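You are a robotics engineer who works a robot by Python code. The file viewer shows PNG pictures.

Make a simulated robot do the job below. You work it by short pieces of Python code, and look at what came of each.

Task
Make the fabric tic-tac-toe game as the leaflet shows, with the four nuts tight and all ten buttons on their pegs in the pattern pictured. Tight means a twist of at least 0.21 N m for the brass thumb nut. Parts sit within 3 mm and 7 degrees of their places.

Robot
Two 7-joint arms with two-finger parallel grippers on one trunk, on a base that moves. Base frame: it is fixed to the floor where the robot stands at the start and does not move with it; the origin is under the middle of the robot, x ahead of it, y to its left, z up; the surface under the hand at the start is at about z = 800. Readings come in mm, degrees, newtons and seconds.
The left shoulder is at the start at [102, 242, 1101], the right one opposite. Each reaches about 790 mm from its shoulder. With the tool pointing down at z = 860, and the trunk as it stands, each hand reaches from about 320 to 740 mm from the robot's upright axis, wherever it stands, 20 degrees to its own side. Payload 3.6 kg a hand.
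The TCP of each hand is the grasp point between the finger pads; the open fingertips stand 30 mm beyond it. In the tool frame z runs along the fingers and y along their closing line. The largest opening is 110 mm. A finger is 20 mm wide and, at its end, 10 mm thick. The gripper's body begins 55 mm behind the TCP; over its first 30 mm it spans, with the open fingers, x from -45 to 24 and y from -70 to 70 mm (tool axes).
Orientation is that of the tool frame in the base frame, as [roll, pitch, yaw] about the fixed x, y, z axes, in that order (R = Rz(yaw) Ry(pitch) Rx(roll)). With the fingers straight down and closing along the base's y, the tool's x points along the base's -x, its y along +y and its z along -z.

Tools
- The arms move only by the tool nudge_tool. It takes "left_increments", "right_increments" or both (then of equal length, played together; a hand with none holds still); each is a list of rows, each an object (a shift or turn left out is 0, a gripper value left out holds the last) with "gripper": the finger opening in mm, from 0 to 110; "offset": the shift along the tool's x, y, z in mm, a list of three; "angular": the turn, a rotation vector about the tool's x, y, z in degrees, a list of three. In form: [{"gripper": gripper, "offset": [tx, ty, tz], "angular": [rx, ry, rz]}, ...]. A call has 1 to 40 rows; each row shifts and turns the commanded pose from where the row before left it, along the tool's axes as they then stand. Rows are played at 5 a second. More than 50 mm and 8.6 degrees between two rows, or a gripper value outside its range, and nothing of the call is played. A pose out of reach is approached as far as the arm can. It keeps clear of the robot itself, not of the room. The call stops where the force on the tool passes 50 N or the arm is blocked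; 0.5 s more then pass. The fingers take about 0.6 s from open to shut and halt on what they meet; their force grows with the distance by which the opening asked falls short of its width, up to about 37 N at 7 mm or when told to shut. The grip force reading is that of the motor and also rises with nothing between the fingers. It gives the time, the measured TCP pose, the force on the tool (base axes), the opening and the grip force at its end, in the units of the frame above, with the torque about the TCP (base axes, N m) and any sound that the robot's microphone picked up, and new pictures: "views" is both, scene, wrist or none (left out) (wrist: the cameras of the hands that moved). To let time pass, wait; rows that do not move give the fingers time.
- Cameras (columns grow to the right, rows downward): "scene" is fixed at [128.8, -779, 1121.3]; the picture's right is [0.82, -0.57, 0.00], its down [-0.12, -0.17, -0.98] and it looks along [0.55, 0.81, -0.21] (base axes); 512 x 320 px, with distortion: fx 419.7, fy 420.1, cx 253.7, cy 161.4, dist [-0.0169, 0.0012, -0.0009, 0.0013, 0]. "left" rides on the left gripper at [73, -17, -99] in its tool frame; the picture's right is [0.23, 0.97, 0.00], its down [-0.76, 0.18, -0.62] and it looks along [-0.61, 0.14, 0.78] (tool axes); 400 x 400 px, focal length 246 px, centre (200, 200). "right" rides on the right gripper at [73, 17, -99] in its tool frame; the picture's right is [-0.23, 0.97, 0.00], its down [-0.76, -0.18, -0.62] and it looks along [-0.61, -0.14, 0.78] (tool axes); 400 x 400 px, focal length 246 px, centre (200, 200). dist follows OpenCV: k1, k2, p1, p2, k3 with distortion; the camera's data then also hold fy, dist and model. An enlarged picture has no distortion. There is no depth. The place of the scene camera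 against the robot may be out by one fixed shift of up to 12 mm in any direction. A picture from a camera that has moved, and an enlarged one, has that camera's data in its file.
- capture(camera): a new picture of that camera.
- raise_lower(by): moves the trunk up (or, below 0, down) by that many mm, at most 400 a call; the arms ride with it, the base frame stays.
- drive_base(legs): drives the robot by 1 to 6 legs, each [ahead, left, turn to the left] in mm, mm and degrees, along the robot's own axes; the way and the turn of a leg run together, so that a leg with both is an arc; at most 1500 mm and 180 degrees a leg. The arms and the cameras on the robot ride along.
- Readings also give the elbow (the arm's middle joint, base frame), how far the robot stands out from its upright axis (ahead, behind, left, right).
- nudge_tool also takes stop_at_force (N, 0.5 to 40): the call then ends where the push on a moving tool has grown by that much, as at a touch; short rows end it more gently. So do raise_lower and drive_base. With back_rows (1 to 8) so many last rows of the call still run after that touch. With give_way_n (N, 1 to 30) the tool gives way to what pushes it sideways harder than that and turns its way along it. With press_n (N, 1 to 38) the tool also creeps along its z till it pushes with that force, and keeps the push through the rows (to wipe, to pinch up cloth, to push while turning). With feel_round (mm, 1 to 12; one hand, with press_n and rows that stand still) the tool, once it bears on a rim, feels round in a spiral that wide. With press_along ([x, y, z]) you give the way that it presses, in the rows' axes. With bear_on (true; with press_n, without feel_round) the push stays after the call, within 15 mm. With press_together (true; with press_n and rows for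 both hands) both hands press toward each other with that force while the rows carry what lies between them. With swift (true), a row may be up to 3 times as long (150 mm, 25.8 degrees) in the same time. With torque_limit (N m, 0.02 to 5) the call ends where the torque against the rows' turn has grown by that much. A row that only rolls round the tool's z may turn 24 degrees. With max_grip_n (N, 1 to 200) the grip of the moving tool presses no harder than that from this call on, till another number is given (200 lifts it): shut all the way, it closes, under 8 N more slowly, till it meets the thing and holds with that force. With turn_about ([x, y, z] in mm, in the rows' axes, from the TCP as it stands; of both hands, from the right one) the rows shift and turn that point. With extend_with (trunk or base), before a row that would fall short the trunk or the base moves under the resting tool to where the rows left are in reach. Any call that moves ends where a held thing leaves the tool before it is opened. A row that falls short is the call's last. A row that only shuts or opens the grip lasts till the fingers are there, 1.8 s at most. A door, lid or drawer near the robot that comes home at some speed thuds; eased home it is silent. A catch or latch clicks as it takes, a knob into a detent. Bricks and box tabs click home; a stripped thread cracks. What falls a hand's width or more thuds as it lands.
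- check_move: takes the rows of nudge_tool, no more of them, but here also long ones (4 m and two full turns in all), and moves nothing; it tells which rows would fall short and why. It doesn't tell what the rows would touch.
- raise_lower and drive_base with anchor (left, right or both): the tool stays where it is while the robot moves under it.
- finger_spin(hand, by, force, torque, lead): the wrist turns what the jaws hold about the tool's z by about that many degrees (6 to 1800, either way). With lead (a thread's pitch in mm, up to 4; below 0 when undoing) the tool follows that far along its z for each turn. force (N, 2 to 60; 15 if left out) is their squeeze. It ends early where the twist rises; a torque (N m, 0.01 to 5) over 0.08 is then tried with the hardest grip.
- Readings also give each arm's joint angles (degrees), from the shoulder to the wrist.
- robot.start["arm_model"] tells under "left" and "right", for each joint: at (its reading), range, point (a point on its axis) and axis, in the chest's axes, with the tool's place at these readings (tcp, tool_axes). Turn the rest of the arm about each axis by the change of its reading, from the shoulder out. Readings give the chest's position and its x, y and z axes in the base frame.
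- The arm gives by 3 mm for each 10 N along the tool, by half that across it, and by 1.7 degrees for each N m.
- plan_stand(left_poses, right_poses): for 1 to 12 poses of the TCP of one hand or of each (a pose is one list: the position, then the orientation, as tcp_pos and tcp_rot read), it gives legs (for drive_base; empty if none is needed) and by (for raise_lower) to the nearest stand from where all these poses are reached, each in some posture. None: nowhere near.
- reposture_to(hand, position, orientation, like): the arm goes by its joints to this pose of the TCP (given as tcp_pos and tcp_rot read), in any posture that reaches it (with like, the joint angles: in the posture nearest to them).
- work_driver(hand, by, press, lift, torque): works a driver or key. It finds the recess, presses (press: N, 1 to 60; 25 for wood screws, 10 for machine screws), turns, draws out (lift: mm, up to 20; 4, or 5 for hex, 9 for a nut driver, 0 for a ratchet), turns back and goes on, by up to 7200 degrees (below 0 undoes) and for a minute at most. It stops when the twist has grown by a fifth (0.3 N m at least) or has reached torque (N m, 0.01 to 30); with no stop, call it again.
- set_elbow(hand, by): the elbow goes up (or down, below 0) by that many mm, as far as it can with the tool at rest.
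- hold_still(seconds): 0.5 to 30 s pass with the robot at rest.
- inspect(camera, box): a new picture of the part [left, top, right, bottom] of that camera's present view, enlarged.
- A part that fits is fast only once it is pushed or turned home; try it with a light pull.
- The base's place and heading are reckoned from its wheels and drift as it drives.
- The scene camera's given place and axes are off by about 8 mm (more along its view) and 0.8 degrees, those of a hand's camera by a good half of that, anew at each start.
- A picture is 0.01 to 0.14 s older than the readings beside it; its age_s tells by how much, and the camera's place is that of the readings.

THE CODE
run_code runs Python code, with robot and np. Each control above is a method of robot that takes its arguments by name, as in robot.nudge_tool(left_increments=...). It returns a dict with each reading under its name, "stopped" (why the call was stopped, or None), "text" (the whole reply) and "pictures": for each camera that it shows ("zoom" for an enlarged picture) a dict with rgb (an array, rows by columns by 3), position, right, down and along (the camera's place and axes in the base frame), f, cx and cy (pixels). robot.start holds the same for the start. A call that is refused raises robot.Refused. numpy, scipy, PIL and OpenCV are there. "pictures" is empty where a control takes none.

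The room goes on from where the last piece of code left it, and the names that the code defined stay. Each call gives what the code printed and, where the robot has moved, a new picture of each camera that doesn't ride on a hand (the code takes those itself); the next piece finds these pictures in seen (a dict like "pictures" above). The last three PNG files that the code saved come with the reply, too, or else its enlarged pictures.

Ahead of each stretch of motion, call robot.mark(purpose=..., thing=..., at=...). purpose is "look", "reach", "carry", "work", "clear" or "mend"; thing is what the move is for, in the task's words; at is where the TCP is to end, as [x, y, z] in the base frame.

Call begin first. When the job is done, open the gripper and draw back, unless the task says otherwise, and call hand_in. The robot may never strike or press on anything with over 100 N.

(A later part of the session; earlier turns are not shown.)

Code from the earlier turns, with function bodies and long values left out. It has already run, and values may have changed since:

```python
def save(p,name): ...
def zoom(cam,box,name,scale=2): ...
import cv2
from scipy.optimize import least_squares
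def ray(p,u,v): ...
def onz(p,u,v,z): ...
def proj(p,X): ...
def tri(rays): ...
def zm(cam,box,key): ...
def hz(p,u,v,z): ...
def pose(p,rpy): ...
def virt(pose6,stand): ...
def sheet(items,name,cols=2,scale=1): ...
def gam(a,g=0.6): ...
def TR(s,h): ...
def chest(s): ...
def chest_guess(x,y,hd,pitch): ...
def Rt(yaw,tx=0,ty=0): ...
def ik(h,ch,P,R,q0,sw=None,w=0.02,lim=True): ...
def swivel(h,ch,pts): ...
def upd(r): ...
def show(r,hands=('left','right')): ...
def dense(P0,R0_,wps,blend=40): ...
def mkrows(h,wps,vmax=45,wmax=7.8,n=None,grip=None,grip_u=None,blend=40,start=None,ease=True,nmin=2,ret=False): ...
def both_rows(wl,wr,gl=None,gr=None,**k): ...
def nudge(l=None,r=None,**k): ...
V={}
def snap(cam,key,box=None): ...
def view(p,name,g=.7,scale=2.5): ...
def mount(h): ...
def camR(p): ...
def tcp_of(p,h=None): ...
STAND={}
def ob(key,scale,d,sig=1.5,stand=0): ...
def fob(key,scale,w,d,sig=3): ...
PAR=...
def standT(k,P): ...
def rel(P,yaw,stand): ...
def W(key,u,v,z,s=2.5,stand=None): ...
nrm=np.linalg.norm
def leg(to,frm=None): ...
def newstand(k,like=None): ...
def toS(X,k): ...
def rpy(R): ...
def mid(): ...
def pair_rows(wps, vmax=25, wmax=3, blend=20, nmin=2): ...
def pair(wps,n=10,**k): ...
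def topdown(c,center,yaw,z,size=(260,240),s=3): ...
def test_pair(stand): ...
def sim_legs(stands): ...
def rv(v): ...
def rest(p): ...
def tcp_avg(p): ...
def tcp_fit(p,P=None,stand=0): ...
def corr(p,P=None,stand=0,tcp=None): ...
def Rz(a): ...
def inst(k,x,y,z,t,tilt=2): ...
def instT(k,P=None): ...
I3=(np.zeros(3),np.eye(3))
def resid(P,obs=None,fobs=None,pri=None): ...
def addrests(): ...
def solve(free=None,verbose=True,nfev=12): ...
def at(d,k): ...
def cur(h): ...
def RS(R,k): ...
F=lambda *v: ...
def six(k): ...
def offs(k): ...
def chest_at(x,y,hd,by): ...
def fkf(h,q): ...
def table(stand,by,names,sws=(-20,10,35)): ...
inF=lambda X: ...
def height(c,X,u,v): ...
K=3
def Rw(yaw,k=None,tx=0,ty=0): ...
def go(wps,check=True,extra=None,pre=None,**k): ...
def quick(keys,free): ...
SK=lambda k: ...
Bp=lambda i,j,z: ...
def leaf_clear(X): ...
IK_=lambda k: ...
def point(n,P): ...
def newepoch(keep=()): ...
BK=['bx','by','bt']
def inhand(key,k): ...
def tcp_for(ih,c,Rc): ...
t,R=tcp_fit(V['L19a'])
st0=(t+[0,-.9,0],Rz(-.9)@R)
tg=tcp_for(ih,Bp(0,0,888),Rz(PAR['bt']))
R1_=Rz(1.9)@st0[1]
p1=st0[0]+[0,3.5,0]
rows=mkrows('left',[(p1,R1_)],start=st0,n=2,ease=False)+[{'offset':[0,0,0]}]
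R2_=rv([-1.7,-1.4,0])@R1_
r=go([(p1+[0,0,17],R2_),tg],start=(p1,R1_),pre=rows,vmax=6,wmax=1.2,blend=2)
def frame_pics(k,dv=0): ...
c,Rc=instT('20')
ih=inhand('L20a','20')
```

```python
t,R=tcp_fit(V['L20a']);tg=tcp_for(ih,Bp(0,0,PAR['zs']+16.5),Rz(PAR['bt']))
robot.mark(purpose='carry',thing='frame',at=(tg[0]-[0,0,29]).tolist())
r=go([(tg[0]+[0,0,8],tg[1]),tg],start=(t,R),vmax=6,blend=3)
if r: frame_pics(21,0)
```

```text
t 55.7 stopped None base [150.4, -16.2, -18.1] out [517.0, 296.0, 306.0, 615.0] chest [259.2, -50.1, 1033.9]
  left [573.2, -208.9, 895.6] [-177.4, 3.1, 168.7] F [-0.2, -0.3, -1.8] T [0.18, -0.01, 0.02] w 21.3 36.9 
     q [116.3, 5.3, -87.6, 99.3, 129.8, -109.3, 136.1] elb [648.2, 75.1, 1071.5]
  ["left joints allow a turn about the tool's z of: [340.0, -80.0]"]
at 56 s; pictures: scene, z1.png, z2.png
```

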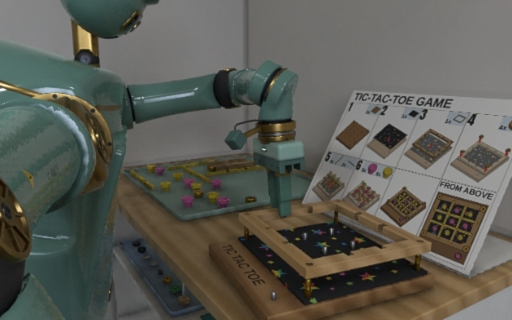

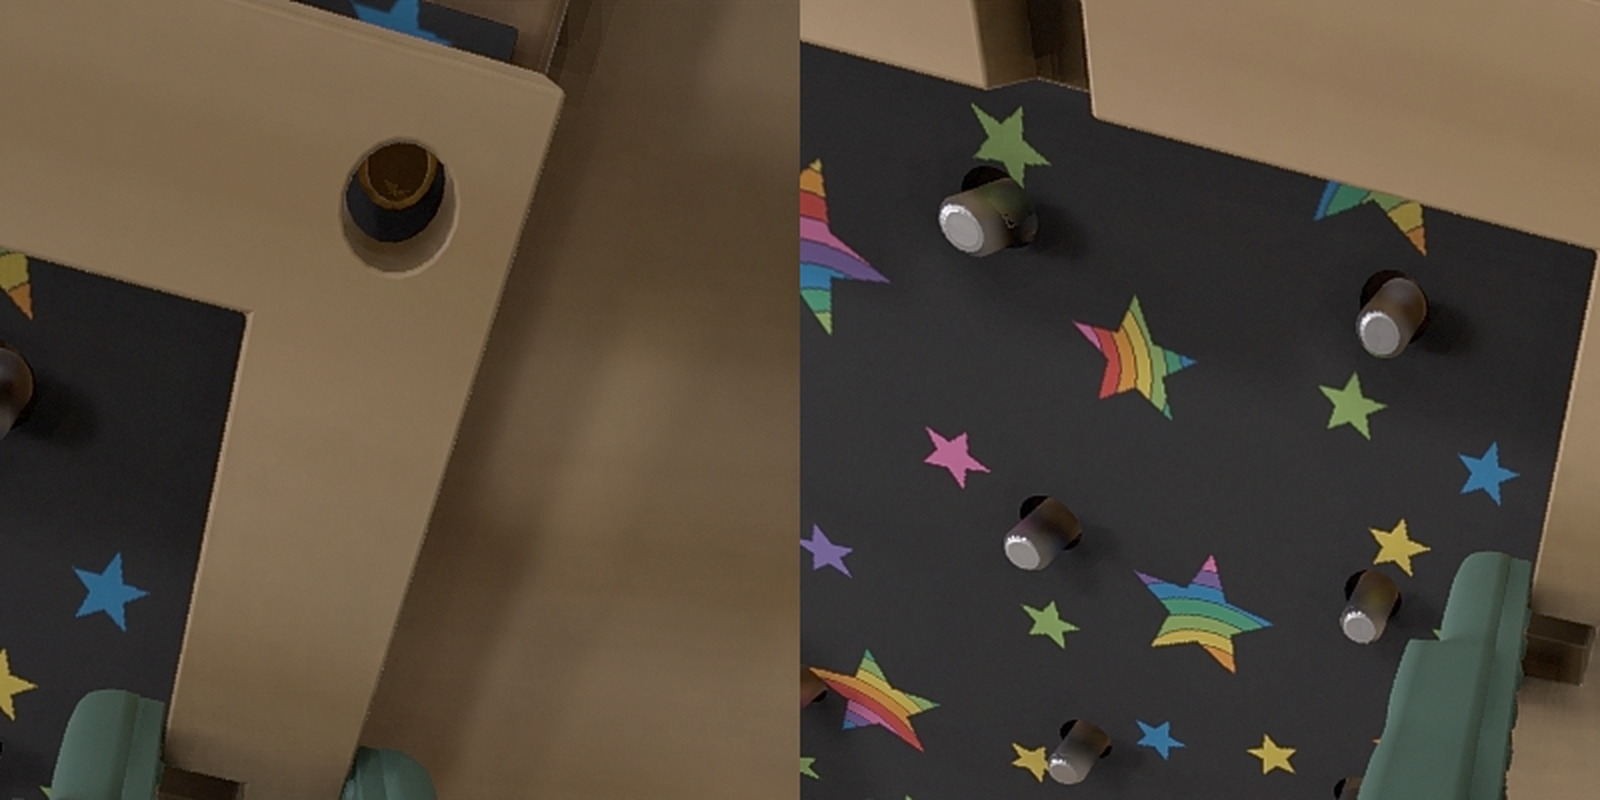

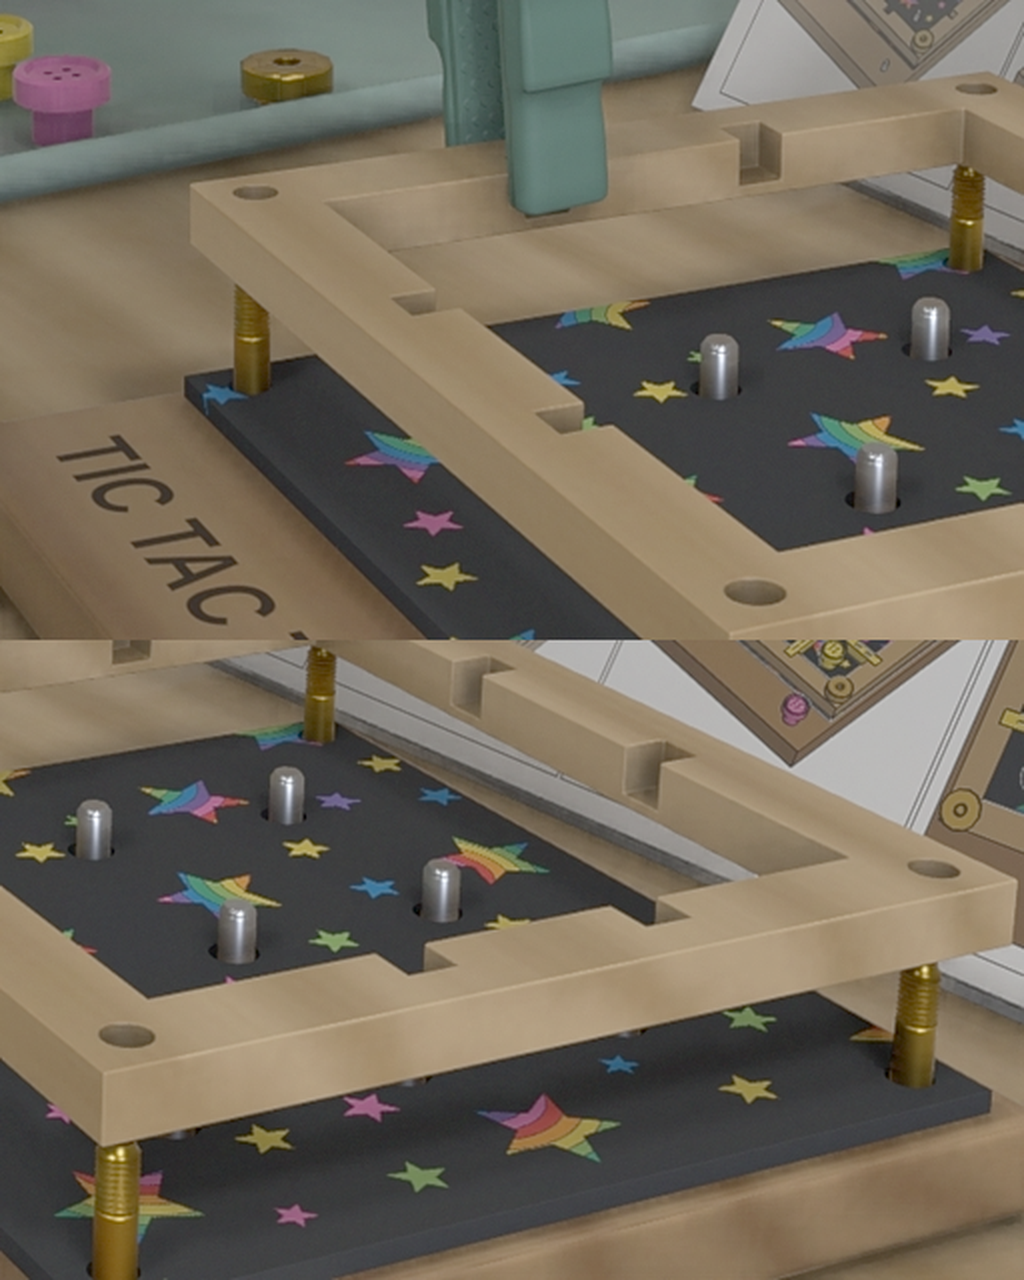

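```python
inst('21',578,-323,872,-11.6)
ob('L21a',2,{**at(dict(hNL=(400,207),cNL=(565,96),iNL=(250,314)),'21'),'sNL':(400,168)},1.5,stand=3)
ob('L21b',2,dict(pNM=(161,227),pNL=(579,333),pMM=(223,552),pML=(560,626),pFM=(266,766)),1.5,stand=3)
ob('S21a',2,at(dict(hNL=(255,192),hFL=(976,89),hNR=(755,592),cNL=(191,184),iNL=(326,202),iFL=(966,110),iNR=(778,550)),'21'),1.5)
ob('S21b',2,at(dict(hNR=(126,396),hFR=(935,229),cNR=(103,433),cFR=(1017,242)),'21'),1.5)
quick(['S21a','S21b'],IK_('21'));offs('21')
for n in ('NL','FL','FR','NR'): print('stud',n,'from hole',Rz(-PAR['bt'])@(point('s'+n,PAR)-point('h'+n+'@21',PAR)))
```

```text
I21x=578.86(0.14) I21y=-323.76(0.16) I21z=873.83(0.14) I21t=-11.72(0.05) I21a=-0.19(0.06) I21b=0.11(0.07)
rms 0.9 [('L18a', 'cNL@18', [1.4, -2.5]), ('L20a', 'hNL@20', [-1.0, 3.7]), ('L21a', 'hNL@21', [-0.8, 2.3])]
in board [0.79, -0.35, 18.58] yaw -0.07 tilt -0.19 0.11
stud NL from hole [ -0.9   0.2 -18.3]
stud FL from hole [ -0.9   0.5 -18.1]
stud FR from hole [ -0.7   0.5 -18.8]
stud NR from hole [ -0.7   0.2 -19.1]
at 56 s; pictures: none, as the robot has not moved
```

```python
t,R=cur('left');d=Rz(PAR['bt'])@[-.8,.35,0]
r=go([(t+d+[0,0,-3],),(t+d+[0,0,-34.5],)],vmax=4,blend=1,stop_at_force=5)
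view(snap('scene','S22',[195,190,435,320]),'z1.png',.6,2)
view(snap('left','L22',[0,0,320,220]),'z2.png',.7,2)
```

```text
t 58.3 stopped stopped in row 11 (left hand): the force on the tool changed by as much as was asked; the commanded pose now lies on the row's line, as far along as the tool got base [150.4, -16.3, -18.1] out [517.0, 296.0, 307.0, 615.0] chest [259.0, -50.2, 1033.9]
  left [572.1, -209.6, 865.6] [-177.4, 3.2, 168.7] F [-0.5, 0.0, -0.6] T [0.18, 0.03, 0.08] w 21.3 37.4 
     q [113.0, 5.5, -89.5, 100.6, 124.8, -106.9, 135.9] elb [648.1, 79.3, 1052.4]
  ["left joints allow a turn about the tool's z of: [340.0, -80.0]", "stopped in row 11 (left hand): the force on the tool changed by as much as was asked; the commanded pose now lies on the row's line, as far along as the tool got"]
at 58 s; pictures: scene, z1.png, z2.png
```

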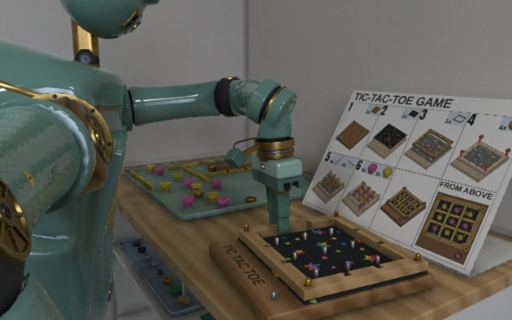

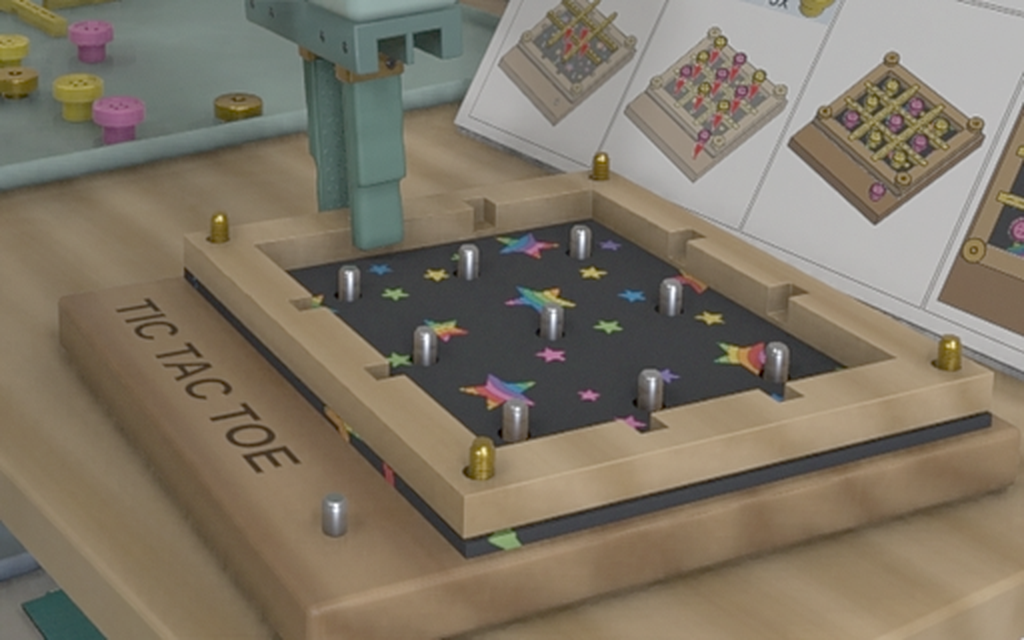

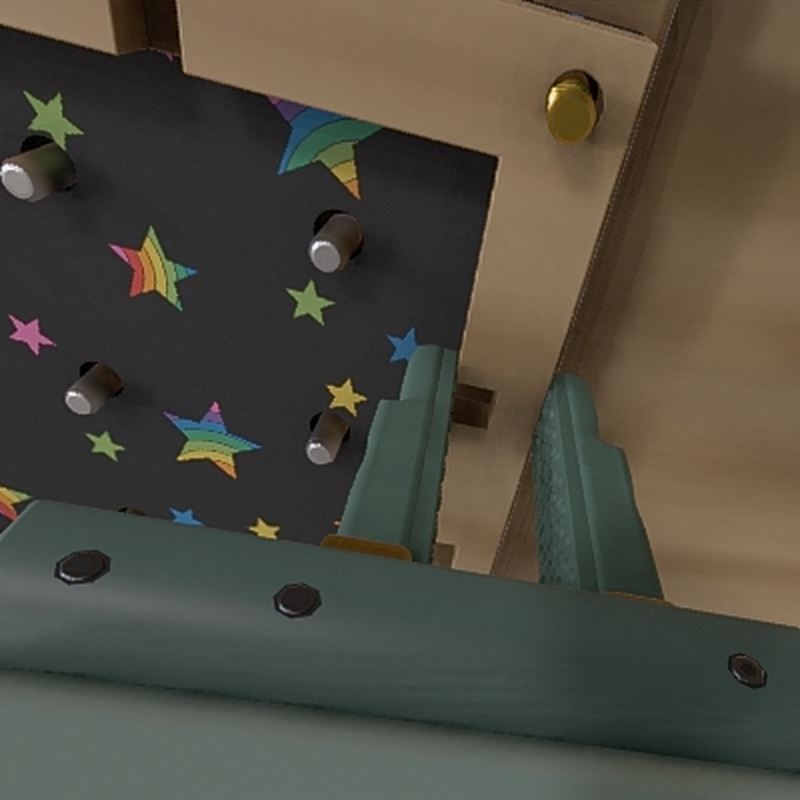

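```python
print('rail1',W('L14c',476,533,829,2),W('L14c',549,550,829,2),W('L14d',244,688,829,2),'rail2',W('L14d',530,740,829,2),W('L14d',580,749,829,2),W('L14d',800,380,829,2))
STAND['L14']=3;print('tray far rim',W('L14',800,600,815),W('L14',600,572,815))
N4=toS(point('N4',PAR),3);gz=PAR['zN']-9.5+30-PAR['S3z'];g=np.array([N4[0],N4[1],gz]);print(g)
t,R=cur('left')
robot.mark(purpose='clear',thing='frame',at=(t+[0,0,35]).tolist())
r=nudge([{'gripper':38},{'offset':[0,0,-8]},{'offset':[0,0,-18]}]);show(r,('left',))
robot.mark(purpose='reach',thing='brass thumb nut',at=g.tolist())
t,R=cur('left')
r=go([(np.array([670,20,905]),Rw(200)),(g+[-25,-20,50],Rw(260)),(g+[0,0,26],Rw(266))],blend=[120,25],grip=42)
if r:
    view(snap('left','L23',[120,70,280,230]),'z1.png',.7,2)
    view(snap('scene','S23',[195,190,435,320]),'z2.png',.6,2)
```

```text
rail1 [750.9 311.2 829. ] [751.3 320.4 829. ] [889.1 311.9 829. ] rail2 [892.4 364.  829. ] [893.  373.4 829. ] [819.8 368.8 829. ]
tray far rim [937.4 379.3 815. ] [934.9 271.9 815. ]
[891.  353.8 840.5]
t 59.5 stopped None base [150.4, -16.2, -18.1] out [516.0, 296.0, 307.0, 615.0] chest [258.7, -50.0, 1034.0]
  left [572.0, -207.0, 892.1] [-177.4, 3.2, 168.7] F [-0.5, 0.1, 0.0] T [0.0, 0.03, -0.02] w 37.3 0.2 
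     q [116.8, 5.7, -88.5, 100.4, 129.3, -107.9, 136.0] elb [645.3, 81.5, 1076.4]
  ["left joints allow a turn about the tool's z of: [340.0, -80.0]"]
t 63.5 stopped None base [150.4, -16.2, -18.1] out [652.0, 296.0, 636.0, 615.0] chest [261.5, -50.1, 1032.4]
  left [893.3, 351.5, 868.7] [179.8, 0.1, -93.5] F [0.9, -0.1, -0.2] T [0.02, 0.0, 0.01] w 42.5 0.0 
     q [115.6, 60.0, -95.8, 49.7, 129.6, -113.2, 131.4] elb [604.0, 362.7, 1043.3]
  ["left joints allow a turn about the tool's z of: [310.0, -40.0]"]
at 64 s; pictures: scene, z1.png, z2.png
```

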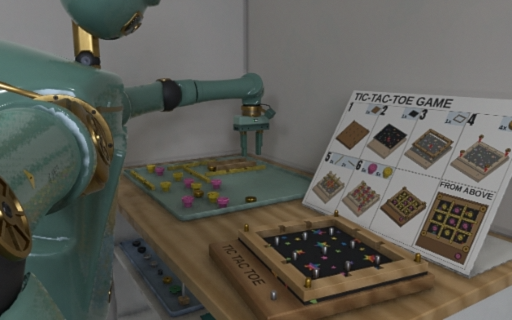

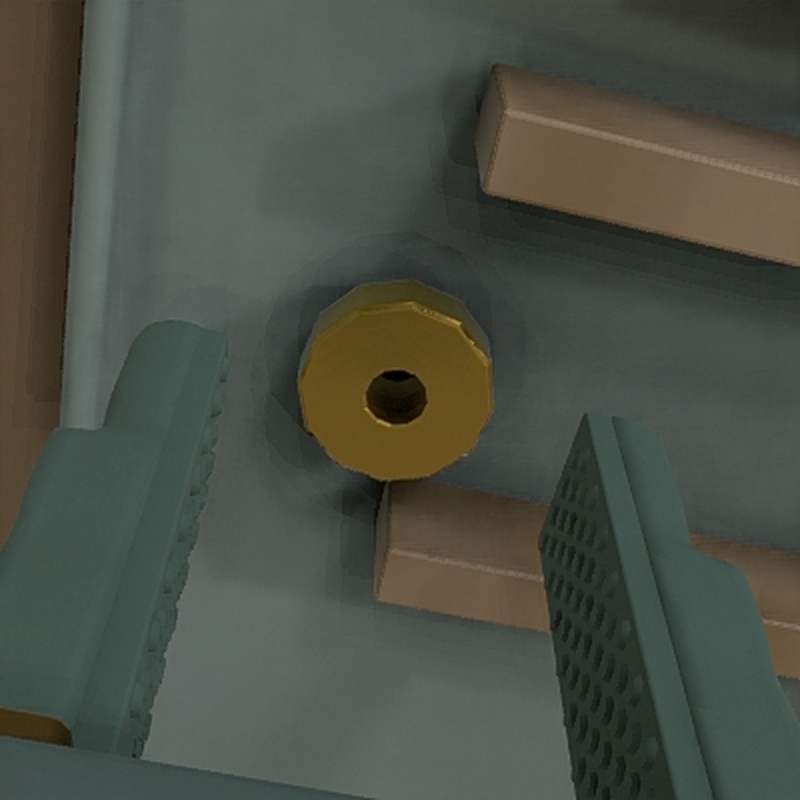

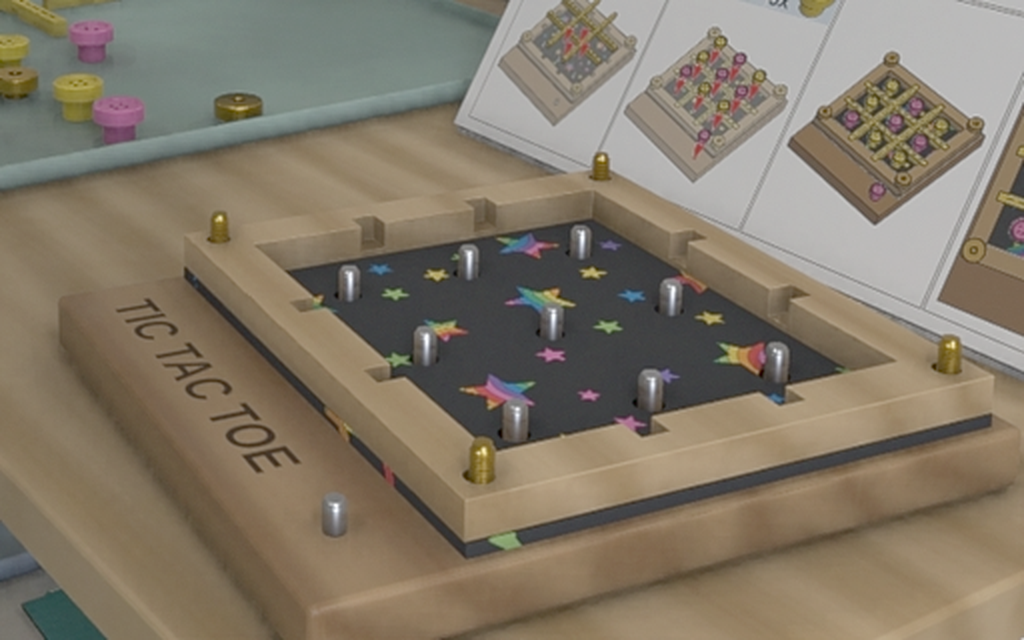

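```python
def tool_cam(p): return corr(p,tcp=I3)
def in_tool(key,u,v,ztool,s=2):
    o,d=ray(tool_cam(V[key]),u/s,v/s);return o+d*(ztool-o[2])/d[2]
ob('L23',2,dict(N4=(396,398)),1.5,stand=3);quick(['L14d','S14'],['N4x','N4y'])
t,R=tcp_fit(V['L23'],stand=3);zt_=t[2]-PAR['zN'];print(t,zt_)
c=in_tool('L23',396,398,zt_);print('centre',c)
for q in [(362,306),(413,302),(461,320),(490,357),(494,407),(470,452),(431,476),(378,480),(333,458),(304,425),(299,378)]:
    x=in_tool('L23',*q,zt_+.7)-c;print(round(np.hypot(*x[:2]),2),round(np.degrees(np.arctan2(x[1],x[0]))%30,1),end=' | ')
print('\nrail2',in_tool('L23',391,549,t[2]-829),in_tool('L23',540,573,t[2]-829))
view(snap('left','L23z',[170,116,230,176]),'z1.png',.6,2)
```

```text
N4x=895.64(0.39) N4y=344.90(0.37)
rms 0.91 [('L18a', 'cNL@18', [1.4, -2.5]), ('L20a', 'hNL@20', [-1.0, 3.7]), ('L21a', 'hNL@21', [-0.8, 2.3])]
[896.5 342.1 868.1] 47.65117966936862
centre [-2.7  0.8 47.7]
13.77 28.0 | 13.79 26.4 | 14.1 24.9 | 14.04 22.4 | 13.78 24.0 | 13.79 26.8 | 13.78 25.4 | 13.79 28.0 | 13.45 29.5 | 13.81 27.4 | 13.6 28.0 | 
rail2 [-21.8   4.6  39.1] [-20.9  26.5  39.1]
at 64 s; pictures: z1.png
```

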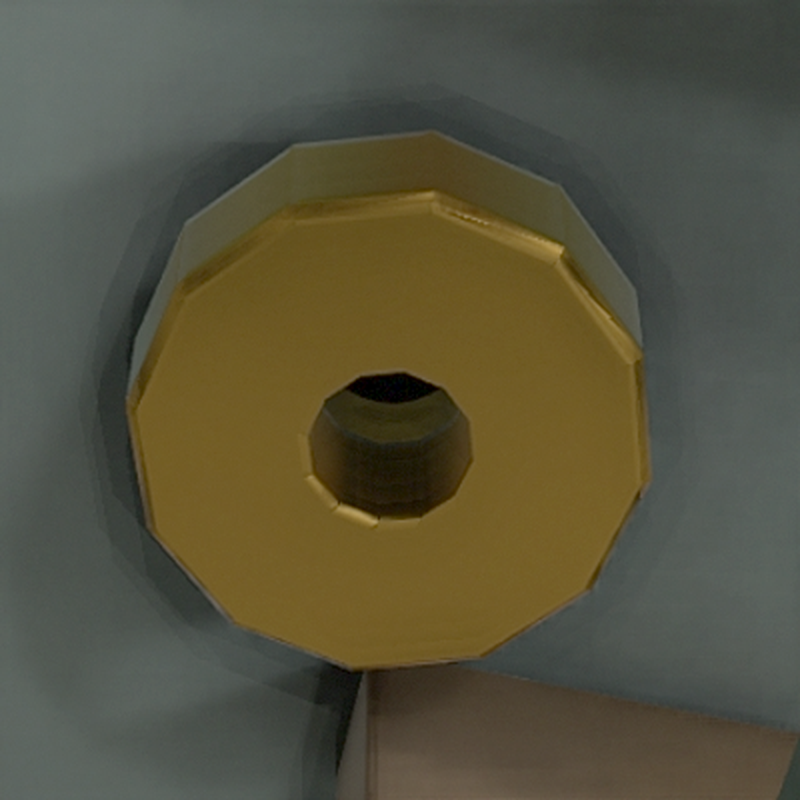

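```python
def tool_move(key,dx,dy,dz,rot=0,lead=.45,vmax=9,grip=None,**k):
    t,R=tcp_fit(V[key]);R2=R@rv([0,0,rot]);p=t+R@[dx,dy,0]
    return go([(p+R@[0,0,dz*lead],R2),(p+R@[0,0,dz],)],start=(t,R),vmax=vmax,blend=5,grip=grip,**k)
r=tool_move('L23',-2.7,.8,26.5,rot=-18,grip=37,lead=.4,stop_at_force=6)
p=snap('left','L24',[150,125,250,225]);view(p,'z1.png',.6,2)
view(snap('scene','S24',[230,140,280,172]),'z2.png',.7,2)
```

```text
t 65.3 stopped None base [150.4, -16.2, -18.1] out [670.0, 296.0, 638.0, 615.0] chest [261.5, -50.2, 1032.4]
  left [893.6, 354.1, 840.4] [-180.0, -0.2, -76.2] F [0.7, -0.1, -0.9] T [0.01, 0.0, -0.05] w 36.6 0.0 
     q [112.7, 60.4, -97.1, 49.7, 128.3, -107.4, 145.5] elb [602.4, 364.3, 1035.0]
  ["left joints allow a turn about the tool's z of: [320.0, -30.0]"]
at 65 s; pictures: scene, z1.png, z2.png
```

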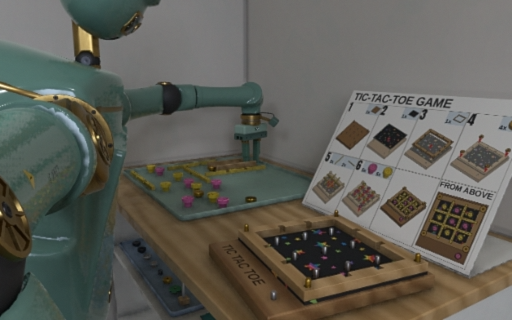

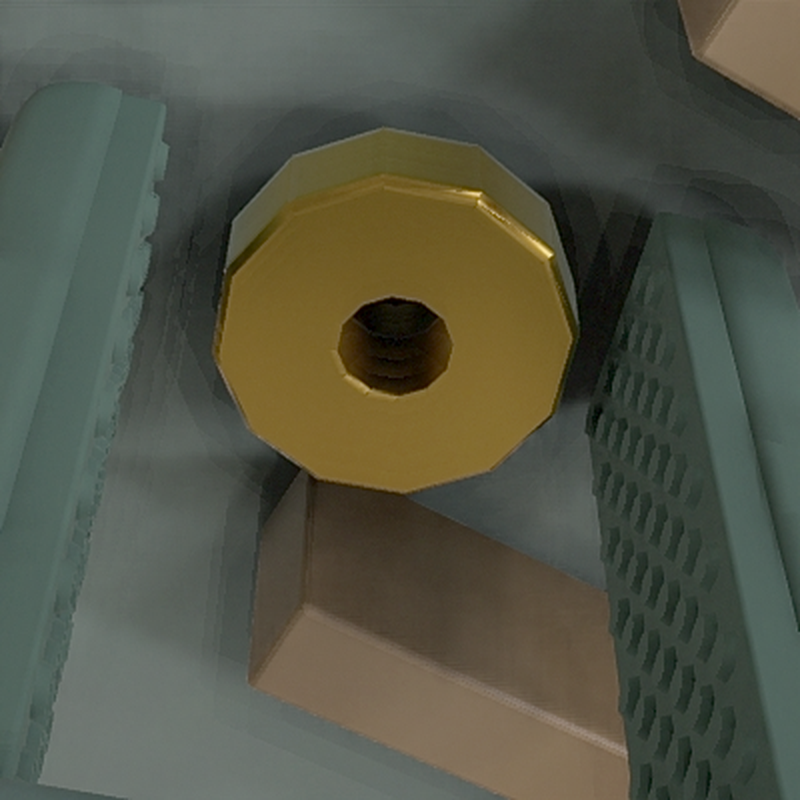

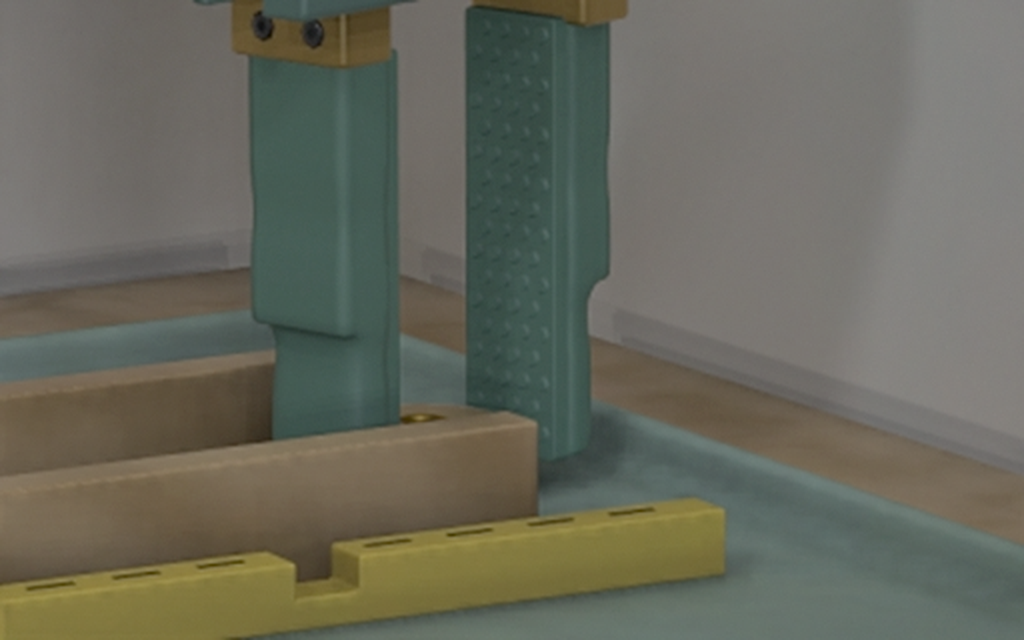

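```python
def fit12(key,pts,s=2,Rn=None,z=None):
    c=tool_cam(V[key]);pts=np.array(pts)/s
    def f(x):
        X=np.array([in_tool(key,u,v,x[2] if z is None else z,1) for u,v in pts])[:,:2]-x[:2]
        a=np.arctan2(X[:,1],X[:,0]);k=np.round((a-np.radians(x[3]))/np.radians(30))*np.radians(30)+np.radians(x[3])
        return (X-(x[2] if z is not None else Rn)*np.c_[np.cos(k),np.sin(k)]).ravel()
    best=min((least_squares(f,[0,0,13.8 if z is not None else 22,a]) for a in (0,10,20)),key=lambda s:s.cost)
    return np.round(best.x,2).tolist(),round(best.fun.std(),2)
p24=[(385,174),(481,190),(556,254),(579,337),(557,415),(491,472),(403,493),(312,480),(244,429),(212,352),(225,270),(290,202)]
p23=[(435,191),(565,248),(644,355),(651,481),(593,592),(481,657),(350,669),(233,622),(148,528),(127,401),(178,287),(290,207)]
print(fit12('L24',p24,Rn=13.8),fit12('L23z',p23,Rn=13.8),fit12('L23z',p23,z=48.3))
t,R=tcp_fit(V['L24'],stand=3);print(t,in_tool('L24',395,347,t[2]-PAR['zN']))
```

```text
([-0.06, 0.57, 18.98, 13.9], np.float64(0.12)) ([-2.66, 0.9, 48.13, -4.05], np.float64(0.07)) ([-2.75, 0.92, 13.81, 25.95], np.float64(0.07))
[897.9 344.8 840.4] [-0.9  0.8 19.9]
at 65 s; pictures: none, as the robot has not moved
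```

```python
r=nudge([{'offset':[-.5,.6,0],'gripper':30},{'gripper':0}]);show(r,('left',))
def stud(n): return toS(point('s'+n,PAR),K)
if 24<r['left_gripper_width']<29:
    t,R=cur('left');h=stud('FL')+[0,0,32+29]
    robot.mark(purpose='carry',thing='brass thumb nut',at=(stud('FL')+[0,0,28]).tolist())
    r=go([(t+[-3,-3,42],),(np.array([715,40,915]),Rw(200)),(h,Rw(136))],blend=[22,110])
    if r:
        view(snap('left','L25',[150,105,250,205]),'z1.png',.6,2)
        view(snap('scene','S25',[300,165,380,215]),'z2.png',.7,2)
        view(snap('left','L25w',[0,0,400,240]),'z3.png',.7,2)
```

```text
t 66.3 stopped None base [150.4, -16.2, -18.1] out [670.0, 296.0, 638.0, 615.0] chest [261.5, -50.2, 1032.4]
  left [893.1, 354.6, 840.5] [-179.9, -0.3, -75.6] F [0.1, 0.4, 1.2] T [0.02, -0.07, -0.02] w 25.7 37.2 
     q [112.7, 60.5, -97.1, 49.8, 128.3, -107.4, 146.0] elb [602.4, 364.3, 1035.0]
  ["left joints allow a turn about the tool's z of: [320.0, -30.0]"]
t 71.3 stopped None base [150.4, -16.2, -18.1] out [636.0, 296.0, 297.0, 615.0] chest [258.2, -49.2, 1035.4]
  left [688.8, -232.6, 912.8] [179.7, -0.5, 136.2] F [0.3, -0.3, -0.3] T [-0.01, -0.01, 0.04] w 25.7 37.1 
     q [111.3, -1.0, -79.4, 66.2, 133.4, -126.6, 86.6] elb [635.3, 46.3, 1051.3]
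  ["left joints allow a turn about the tool's z of: [280.0, -120.0]"]
at 71 s; pictures: scene, z1.png, z2.png, z3.png
```

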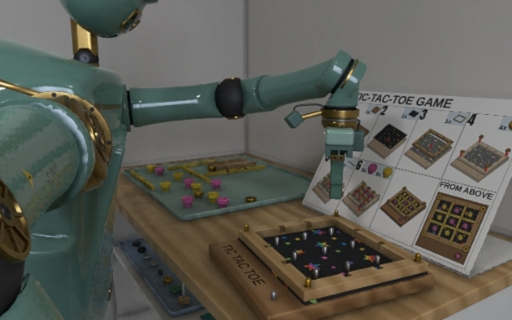

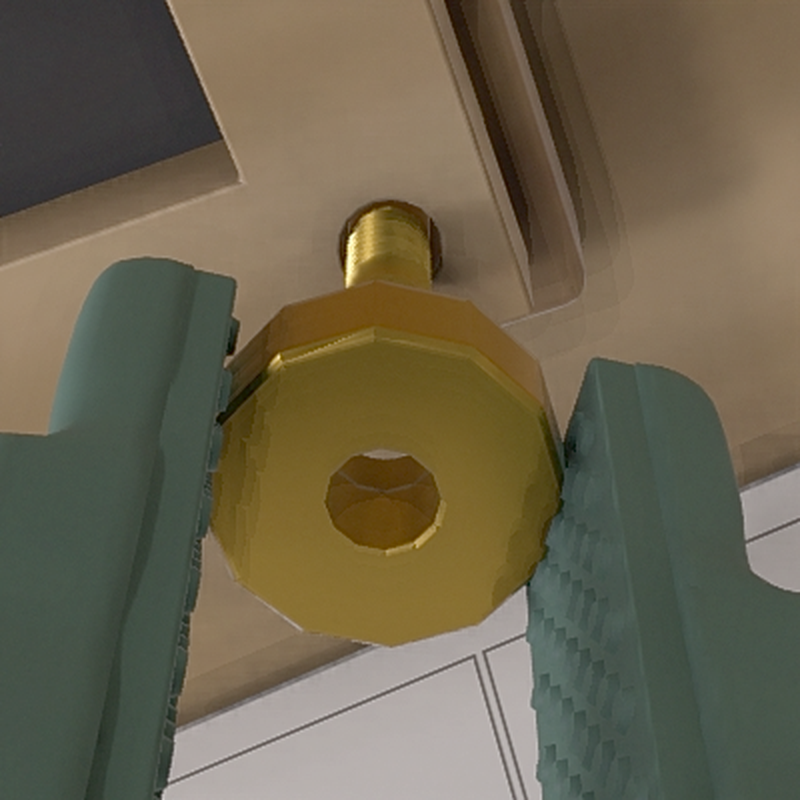

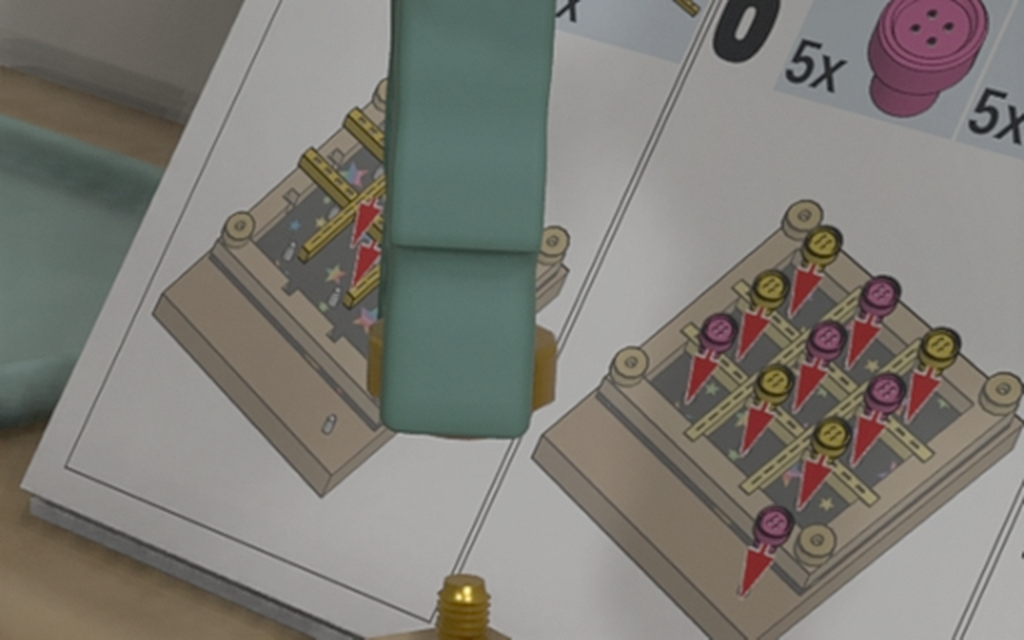

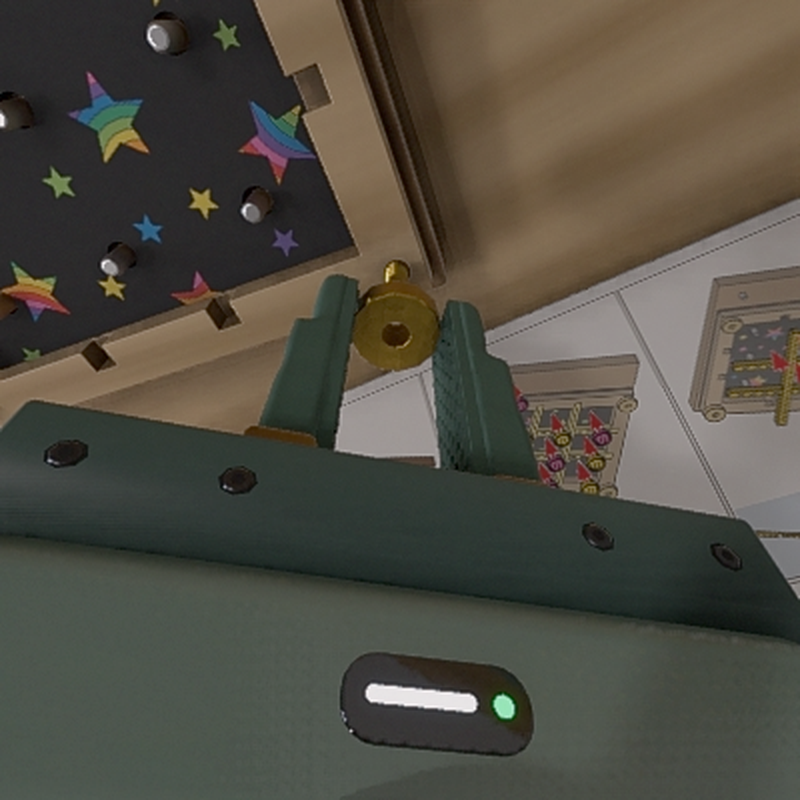

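```python
def rect(c,X,half=8,s=12):
    n=int(2*half*s);j,i=np.meshgrid(np.arange(n),np.arange(n))
    G=np.stack([X[0]+half-(i+.5)/s,X[1]+half-(j+.5)/s,0*i+X[2]],-1)
    q=proj(c,G).astype(np.float32)-.5
    return cv2.remap(c['rgb'],q[...,0],q[...,1],cv2.INTER_CUBIC),G
def disc_find(img,r,s=12,maxoff=4.5,sign=1,feat=None):
    g=(feat if feat is not None else img.min(2)).astype(np.float32)
    n=int((r+.7)*s)+1;y,x=np.mgrid[-n:n+1,-n:n+1];d=np.hypot(x,y)/s
    a=((d>r-.7)&(d<=r)).astype(np.float32);b=((d>r)&(d<r+.7)).astype(np.float32);i_=(d<=r-.7).astype(np.float32)
    sc=sign*cv2.filter2D(g,-1,.75*a/a.sum()+.25*i_/i_.sum()-b/b.sum())
    c0=img.shape[0]/2;yy,xx=np.mgrid[:img.shape[0],:img.shape[1]];sc[np.hypot(yy-c0,xx-c0)>maxoff*s]=-1e9
    i,j=np.unravel_index(sc.argmax(),sc.shape);return i,j,float(sc[i,j])
def body_mask(u,v): return v<200+(u-15)*.165 and 4<u<396 and v>4
def pegs(tag,names=None,r=3.1,add=True,maxoff=4.5,minsc=14):
    base=snap('left',tag);c=corr(base,stand=K);tiles=[];out=[]
    for n in names or ['p'+a+b for a in 'NMF' for b in 'LMR']+['p10']:
        X=point(n,PAR)
        if (X-c['position'])@c['along']<0: continue
        u,v=proj(c,X)
        if not body_mask(u,v): continue
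        u0=int(np.clip(u-33,0,334));v0=int(np.clip(v-33,0,334));key=tag+n
        p=snap('left',key,[u0,v0,u0+66,v0+66]);cz=corr(p,stand=K);im,G=rect(cz,X)
        i,j,sc=disc_find(im,r,maxoff=maxoff);q=proj(cz,G[i,j]);ok=sc>minsc
        im=gam(im,.7).copy();cv2.circle(im,(j,i),int(r*12),(255,0,0) if ok else (0,0,255),1);cv2.putText(im,'%s %d'%(n,sc),(2,14),0,.5,(0,255,0),1);tiles.append(im)
        if ok: out.append((key,n,q));print(n,(G[i,j]-X)[:2],end='; ')
    if add:
        for key,n,q in out: ob(key,1,{n:q},2.0,stand=K)
    if tiles: sheet(tiles,'pegs.png',cols=5,scale=1.5)
    return out
pegs('L25p',add=False);
```

```text
pML [ 1.3 -0.2]; pFL [ 1.3 -0.2]; pFM [ 1.4 -0.3];
at 71 s; pictures: pegs.png
```

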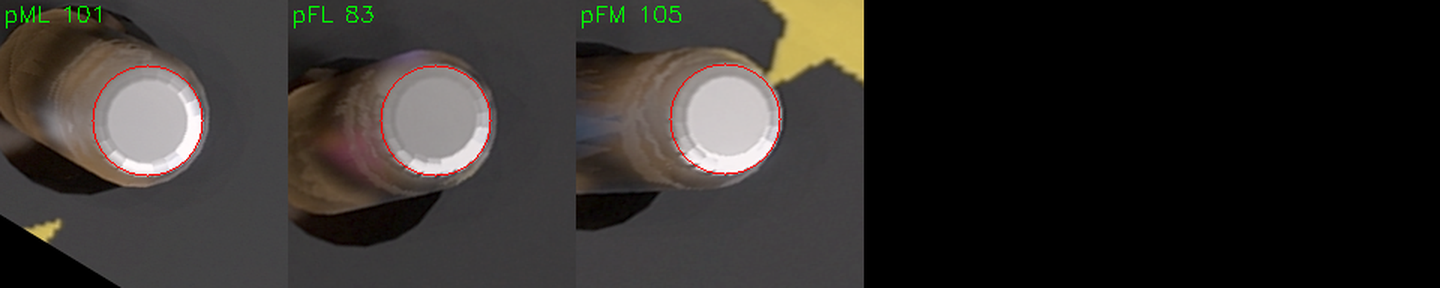

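```python
def local(tag,names=None,sig=(.9,.9,.7,.12),**k):
    """camera pose against the board, from the pegs of this rest only; returns world TCP pose"""
    out=pegs(tag,names,add=False,**k);p0=V[tag];t0,R0_=tcp_fit(p0,stand=K)
    def T(x): return t0+x[:3],rv(x[3:])@R0_
    def f(x):
        r=[x[0]/(sig[0]*2),x[1]/(sig[1]*2),x[2]/sig[2],x[3]/sig[3],x[4]/sig[3],x[5]/(sig[3]*2)]
        for key,n,q in out: r+=list((proj(corr(V[key],tcp=T(x)),point(n,PAR))-q)/1.8)
        return np.array(r)
    s=least_squares(f,np.zeros(6),loss='soft_l1');print('\n corr',np.round(s.x,2).tolist(),'res',np.round(s.fun[6:],1).tolist())
    return T(s.x)
def scene_off(key,u_part,v_part,X,s=2):
    """signed sideways distance (picture right) of the ray through a part from the vertical through X, and that direction"""
    o,d=ray(corr(V[key]),u_part/s,v_part/s);n=np.array([d[1],-d[0],0]);n/=nrm(n)
    return float((o-X)@n),n,height(corr(V[key]),X,u_part/s,v_part/s)
t,R=local('L25p');X=point('sFL',PAR)
print('stud in tool',R.T@(X-t),'tilt',rpy(R))
p25=[(376,327),(472,343),(543,405),(566,487),(545,563),(481,623),(392,646),(303,632),(237,581),(280,354)]
print('nut',fit12('L25',p25,Rn=13.8),in_tool('L25',383,499,19.5),in_tool('L25',383,499,18.5))
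a,n_,z_=scene_off('S25',462,365,X);b,_,zs_=scene_off('S25',465,579,X);print('scene: nut',a,z_,'stud',b,zs_,'dir in tool',R.T@n_)
print('fingertip z',height(corr(V['S25']),t+R@[0,-22,30],456/2,436/2),'nut head bottom/top at silhouette',height(corr(V['S25']),X,556/2,400/2),height(corr(V['S25']),X,556/2,335/2),t)
```

```text
pML [ 1.3 -0.2]; pFL [ 1.3 -0.2]; pFM [ 1.4 -0.3]; 
 corr [-1.28, 0.14, -0.08, 0.01, 0.01, -0.03] res [-0.1, 0.0, 0.1, 0.1, 0.0, -0.2]
stud in tool [-3.1  0.1 58.3] tilt [179.68, -0.47, 135.71]
nut ([-0.21, -0.2, 20.17, -16.13], np.float64(0.15)) [-0.2 -0.3 19.5] [ 0.4 -0.4 18.5]
scene: nut -1.7281703017316494 888.3076681996483 stud 0.03626730444924327 855.6335762492878 dir in tool [-1. -0. -0.]
fingertip z 884.3618461664178 nut head bottom/top at silhouette 883.8770934825759 893.6844531738102 [ 686.4 -239.   913.6]
at 71 s; pictures: pegs.png
```

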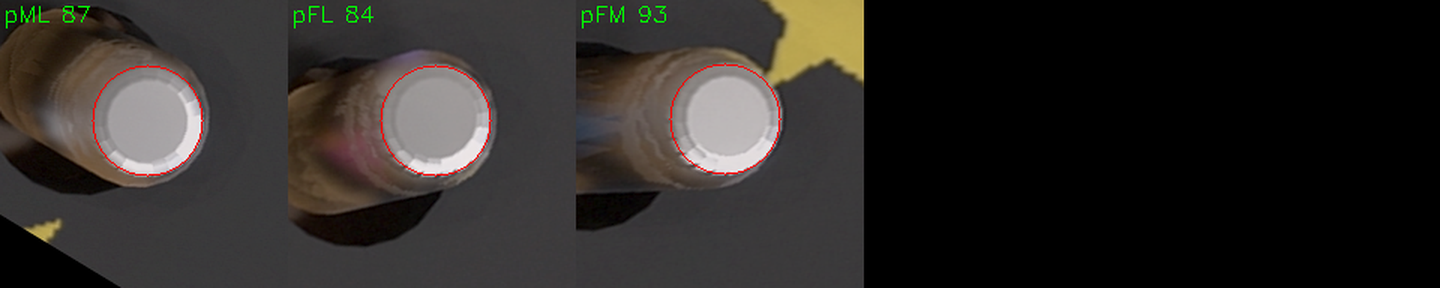

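```python
def world_move(start,wps,**k):
    """start and waypoints in the fitted world frame; increments are the same in any frame"""
    return go(wps,start=start,**k)
nut=np.array([-.7,-.25,30]);R2=Rt(136)
p=X-R2@nut;p[2]=PAR['zs']+26
r=world_move((t,R),[(p+[0,0,17],R2),(p,)],vmax=5,blend=4,stop_at_force=3)
view(snap('left','L26',[150,105,250,205]),'z1.png',.6,2)
view(snap('scene','S26',[312,192,364,224]),'z2.png',.7,2)
```

```text
t 73.2 stopped stopped in row 7 (left hand): the force on the tool changed by as much as was asked; the commanded pose now lies on the row's line, as far along as the tool got base [150.4, -16.2, -18.1] out [634.0, 296.0, 297.0, 615.0] chest [258.1, -49.3, 1035.4]
  left [687.6, -233.6, 889.6] [-179.9, 0.1, 136.2] F [0.5, 0.4, -1.0] T [-0.01, -0.03, 0.01] w 25.2 37.0 
     q [108.2, -0.4, -79.6, 67.9, 129.0, -123.5, 85.4] elb [637.3, 46.6, 1034.6]
  ["left joints allow a turn about the tool's z of: [280.0, -120.0]", "stopped in row 7 (left hand): the force on the tool changed by as much as was asked; the commanded pose now lies on the row's line, as far along as the tool got"]
at 73 s; pictures: scene, z1.png, z2.png
```

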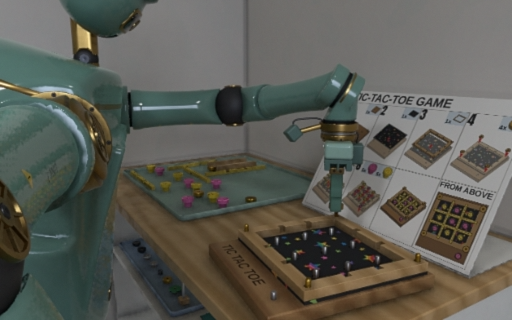

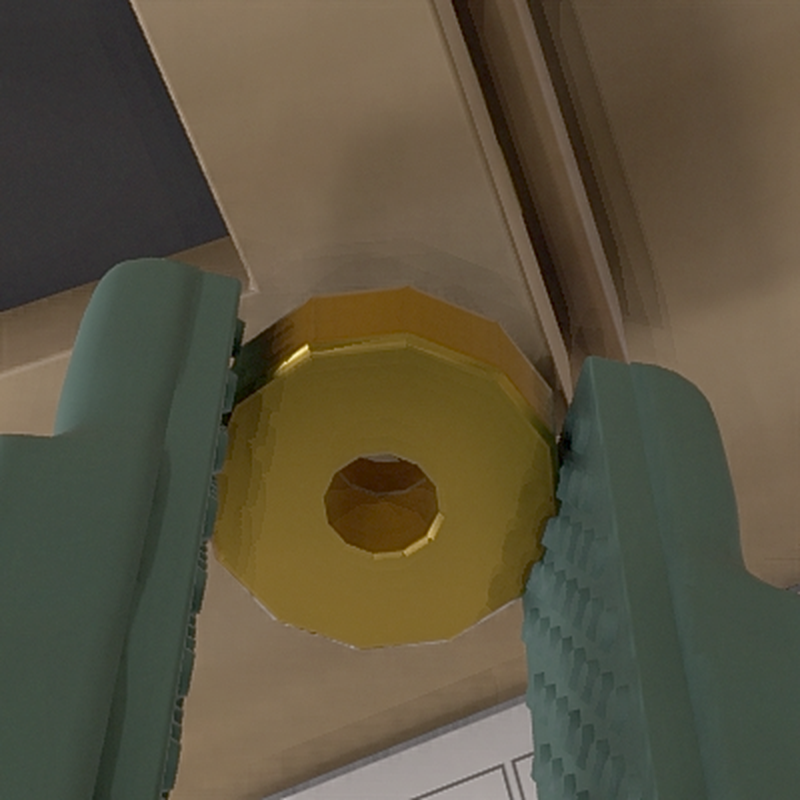

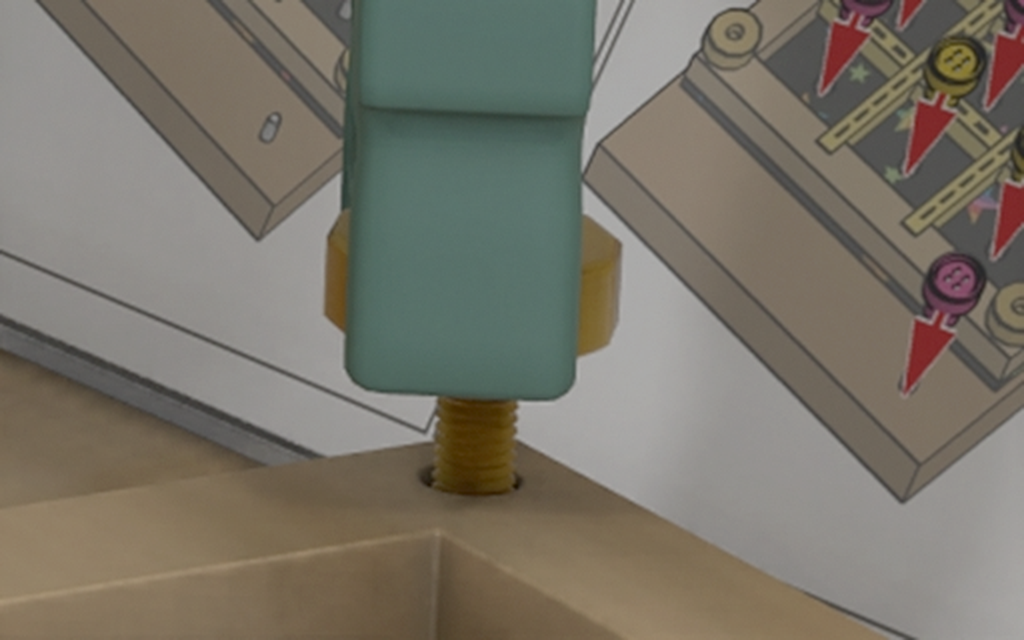

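```python
c=corr(V['S26'])
print('nut',scene_off('S26',473,280,X),'stud',scene_off('S26',476,450,X))
print('head top/bottom',height(c,X,621/2,245/2),height(c,X,618/2,316/2),height(c,X,327/2,238/2),height(c,X,325/2,305/2),'frame top',height(c,X,471/2,478/2))
t,R=local('L26p');print(t,'stud in tool',R.T@(X-t),in_tool('L26',383,504,20.3))
view(snap('scene','S26n',[204,175,228,190]),'z1.png',.7,2)
c=corr(V['S26n']);Xn=point('N1',PAR);print([ (z,(proj(c,[Xn[0],Xn[1],z])*2).round().tolist()) for z in (820.4,816,812,808,806)])
```

```text
nut (-0.8884256812305635, array([ 0.7, -0.7,  0. ]), np.float64(864.0870599239075)) stud (0.0863127490511052, array([ 0.7, -0.7,  0. ]), np.float64(847.075731143399))
head top/bottom 868.5474249438477 861.4768463967264 867.4647741420246 860.7480155082351 frame top 844.2225767753494
pML [ 1.  -0.1]; pFL [ 0.9 -0.2]; pFM [ 1.  -0.3]; 
 corr [-0.93, 0.18, -0.01, 0.02, 0.01, 0.02] res [-0.3, 0.0, 0.3, 0.2, 0.1, -0.3]
[ 685.3 -240.7  889.6] stud in tool [-2.1  2.6 34.4] [-1.1 -0.1 20.3]
[(820.4, [-42.0, 601.0]), (816, [-40.0, 655.0]), (812, [-39.0, 703.0]), (808, [-37.0, 752.0]), (806, [-37.0, 776.0])]
at 73 s; pictures: pegs.png, z1.png
```

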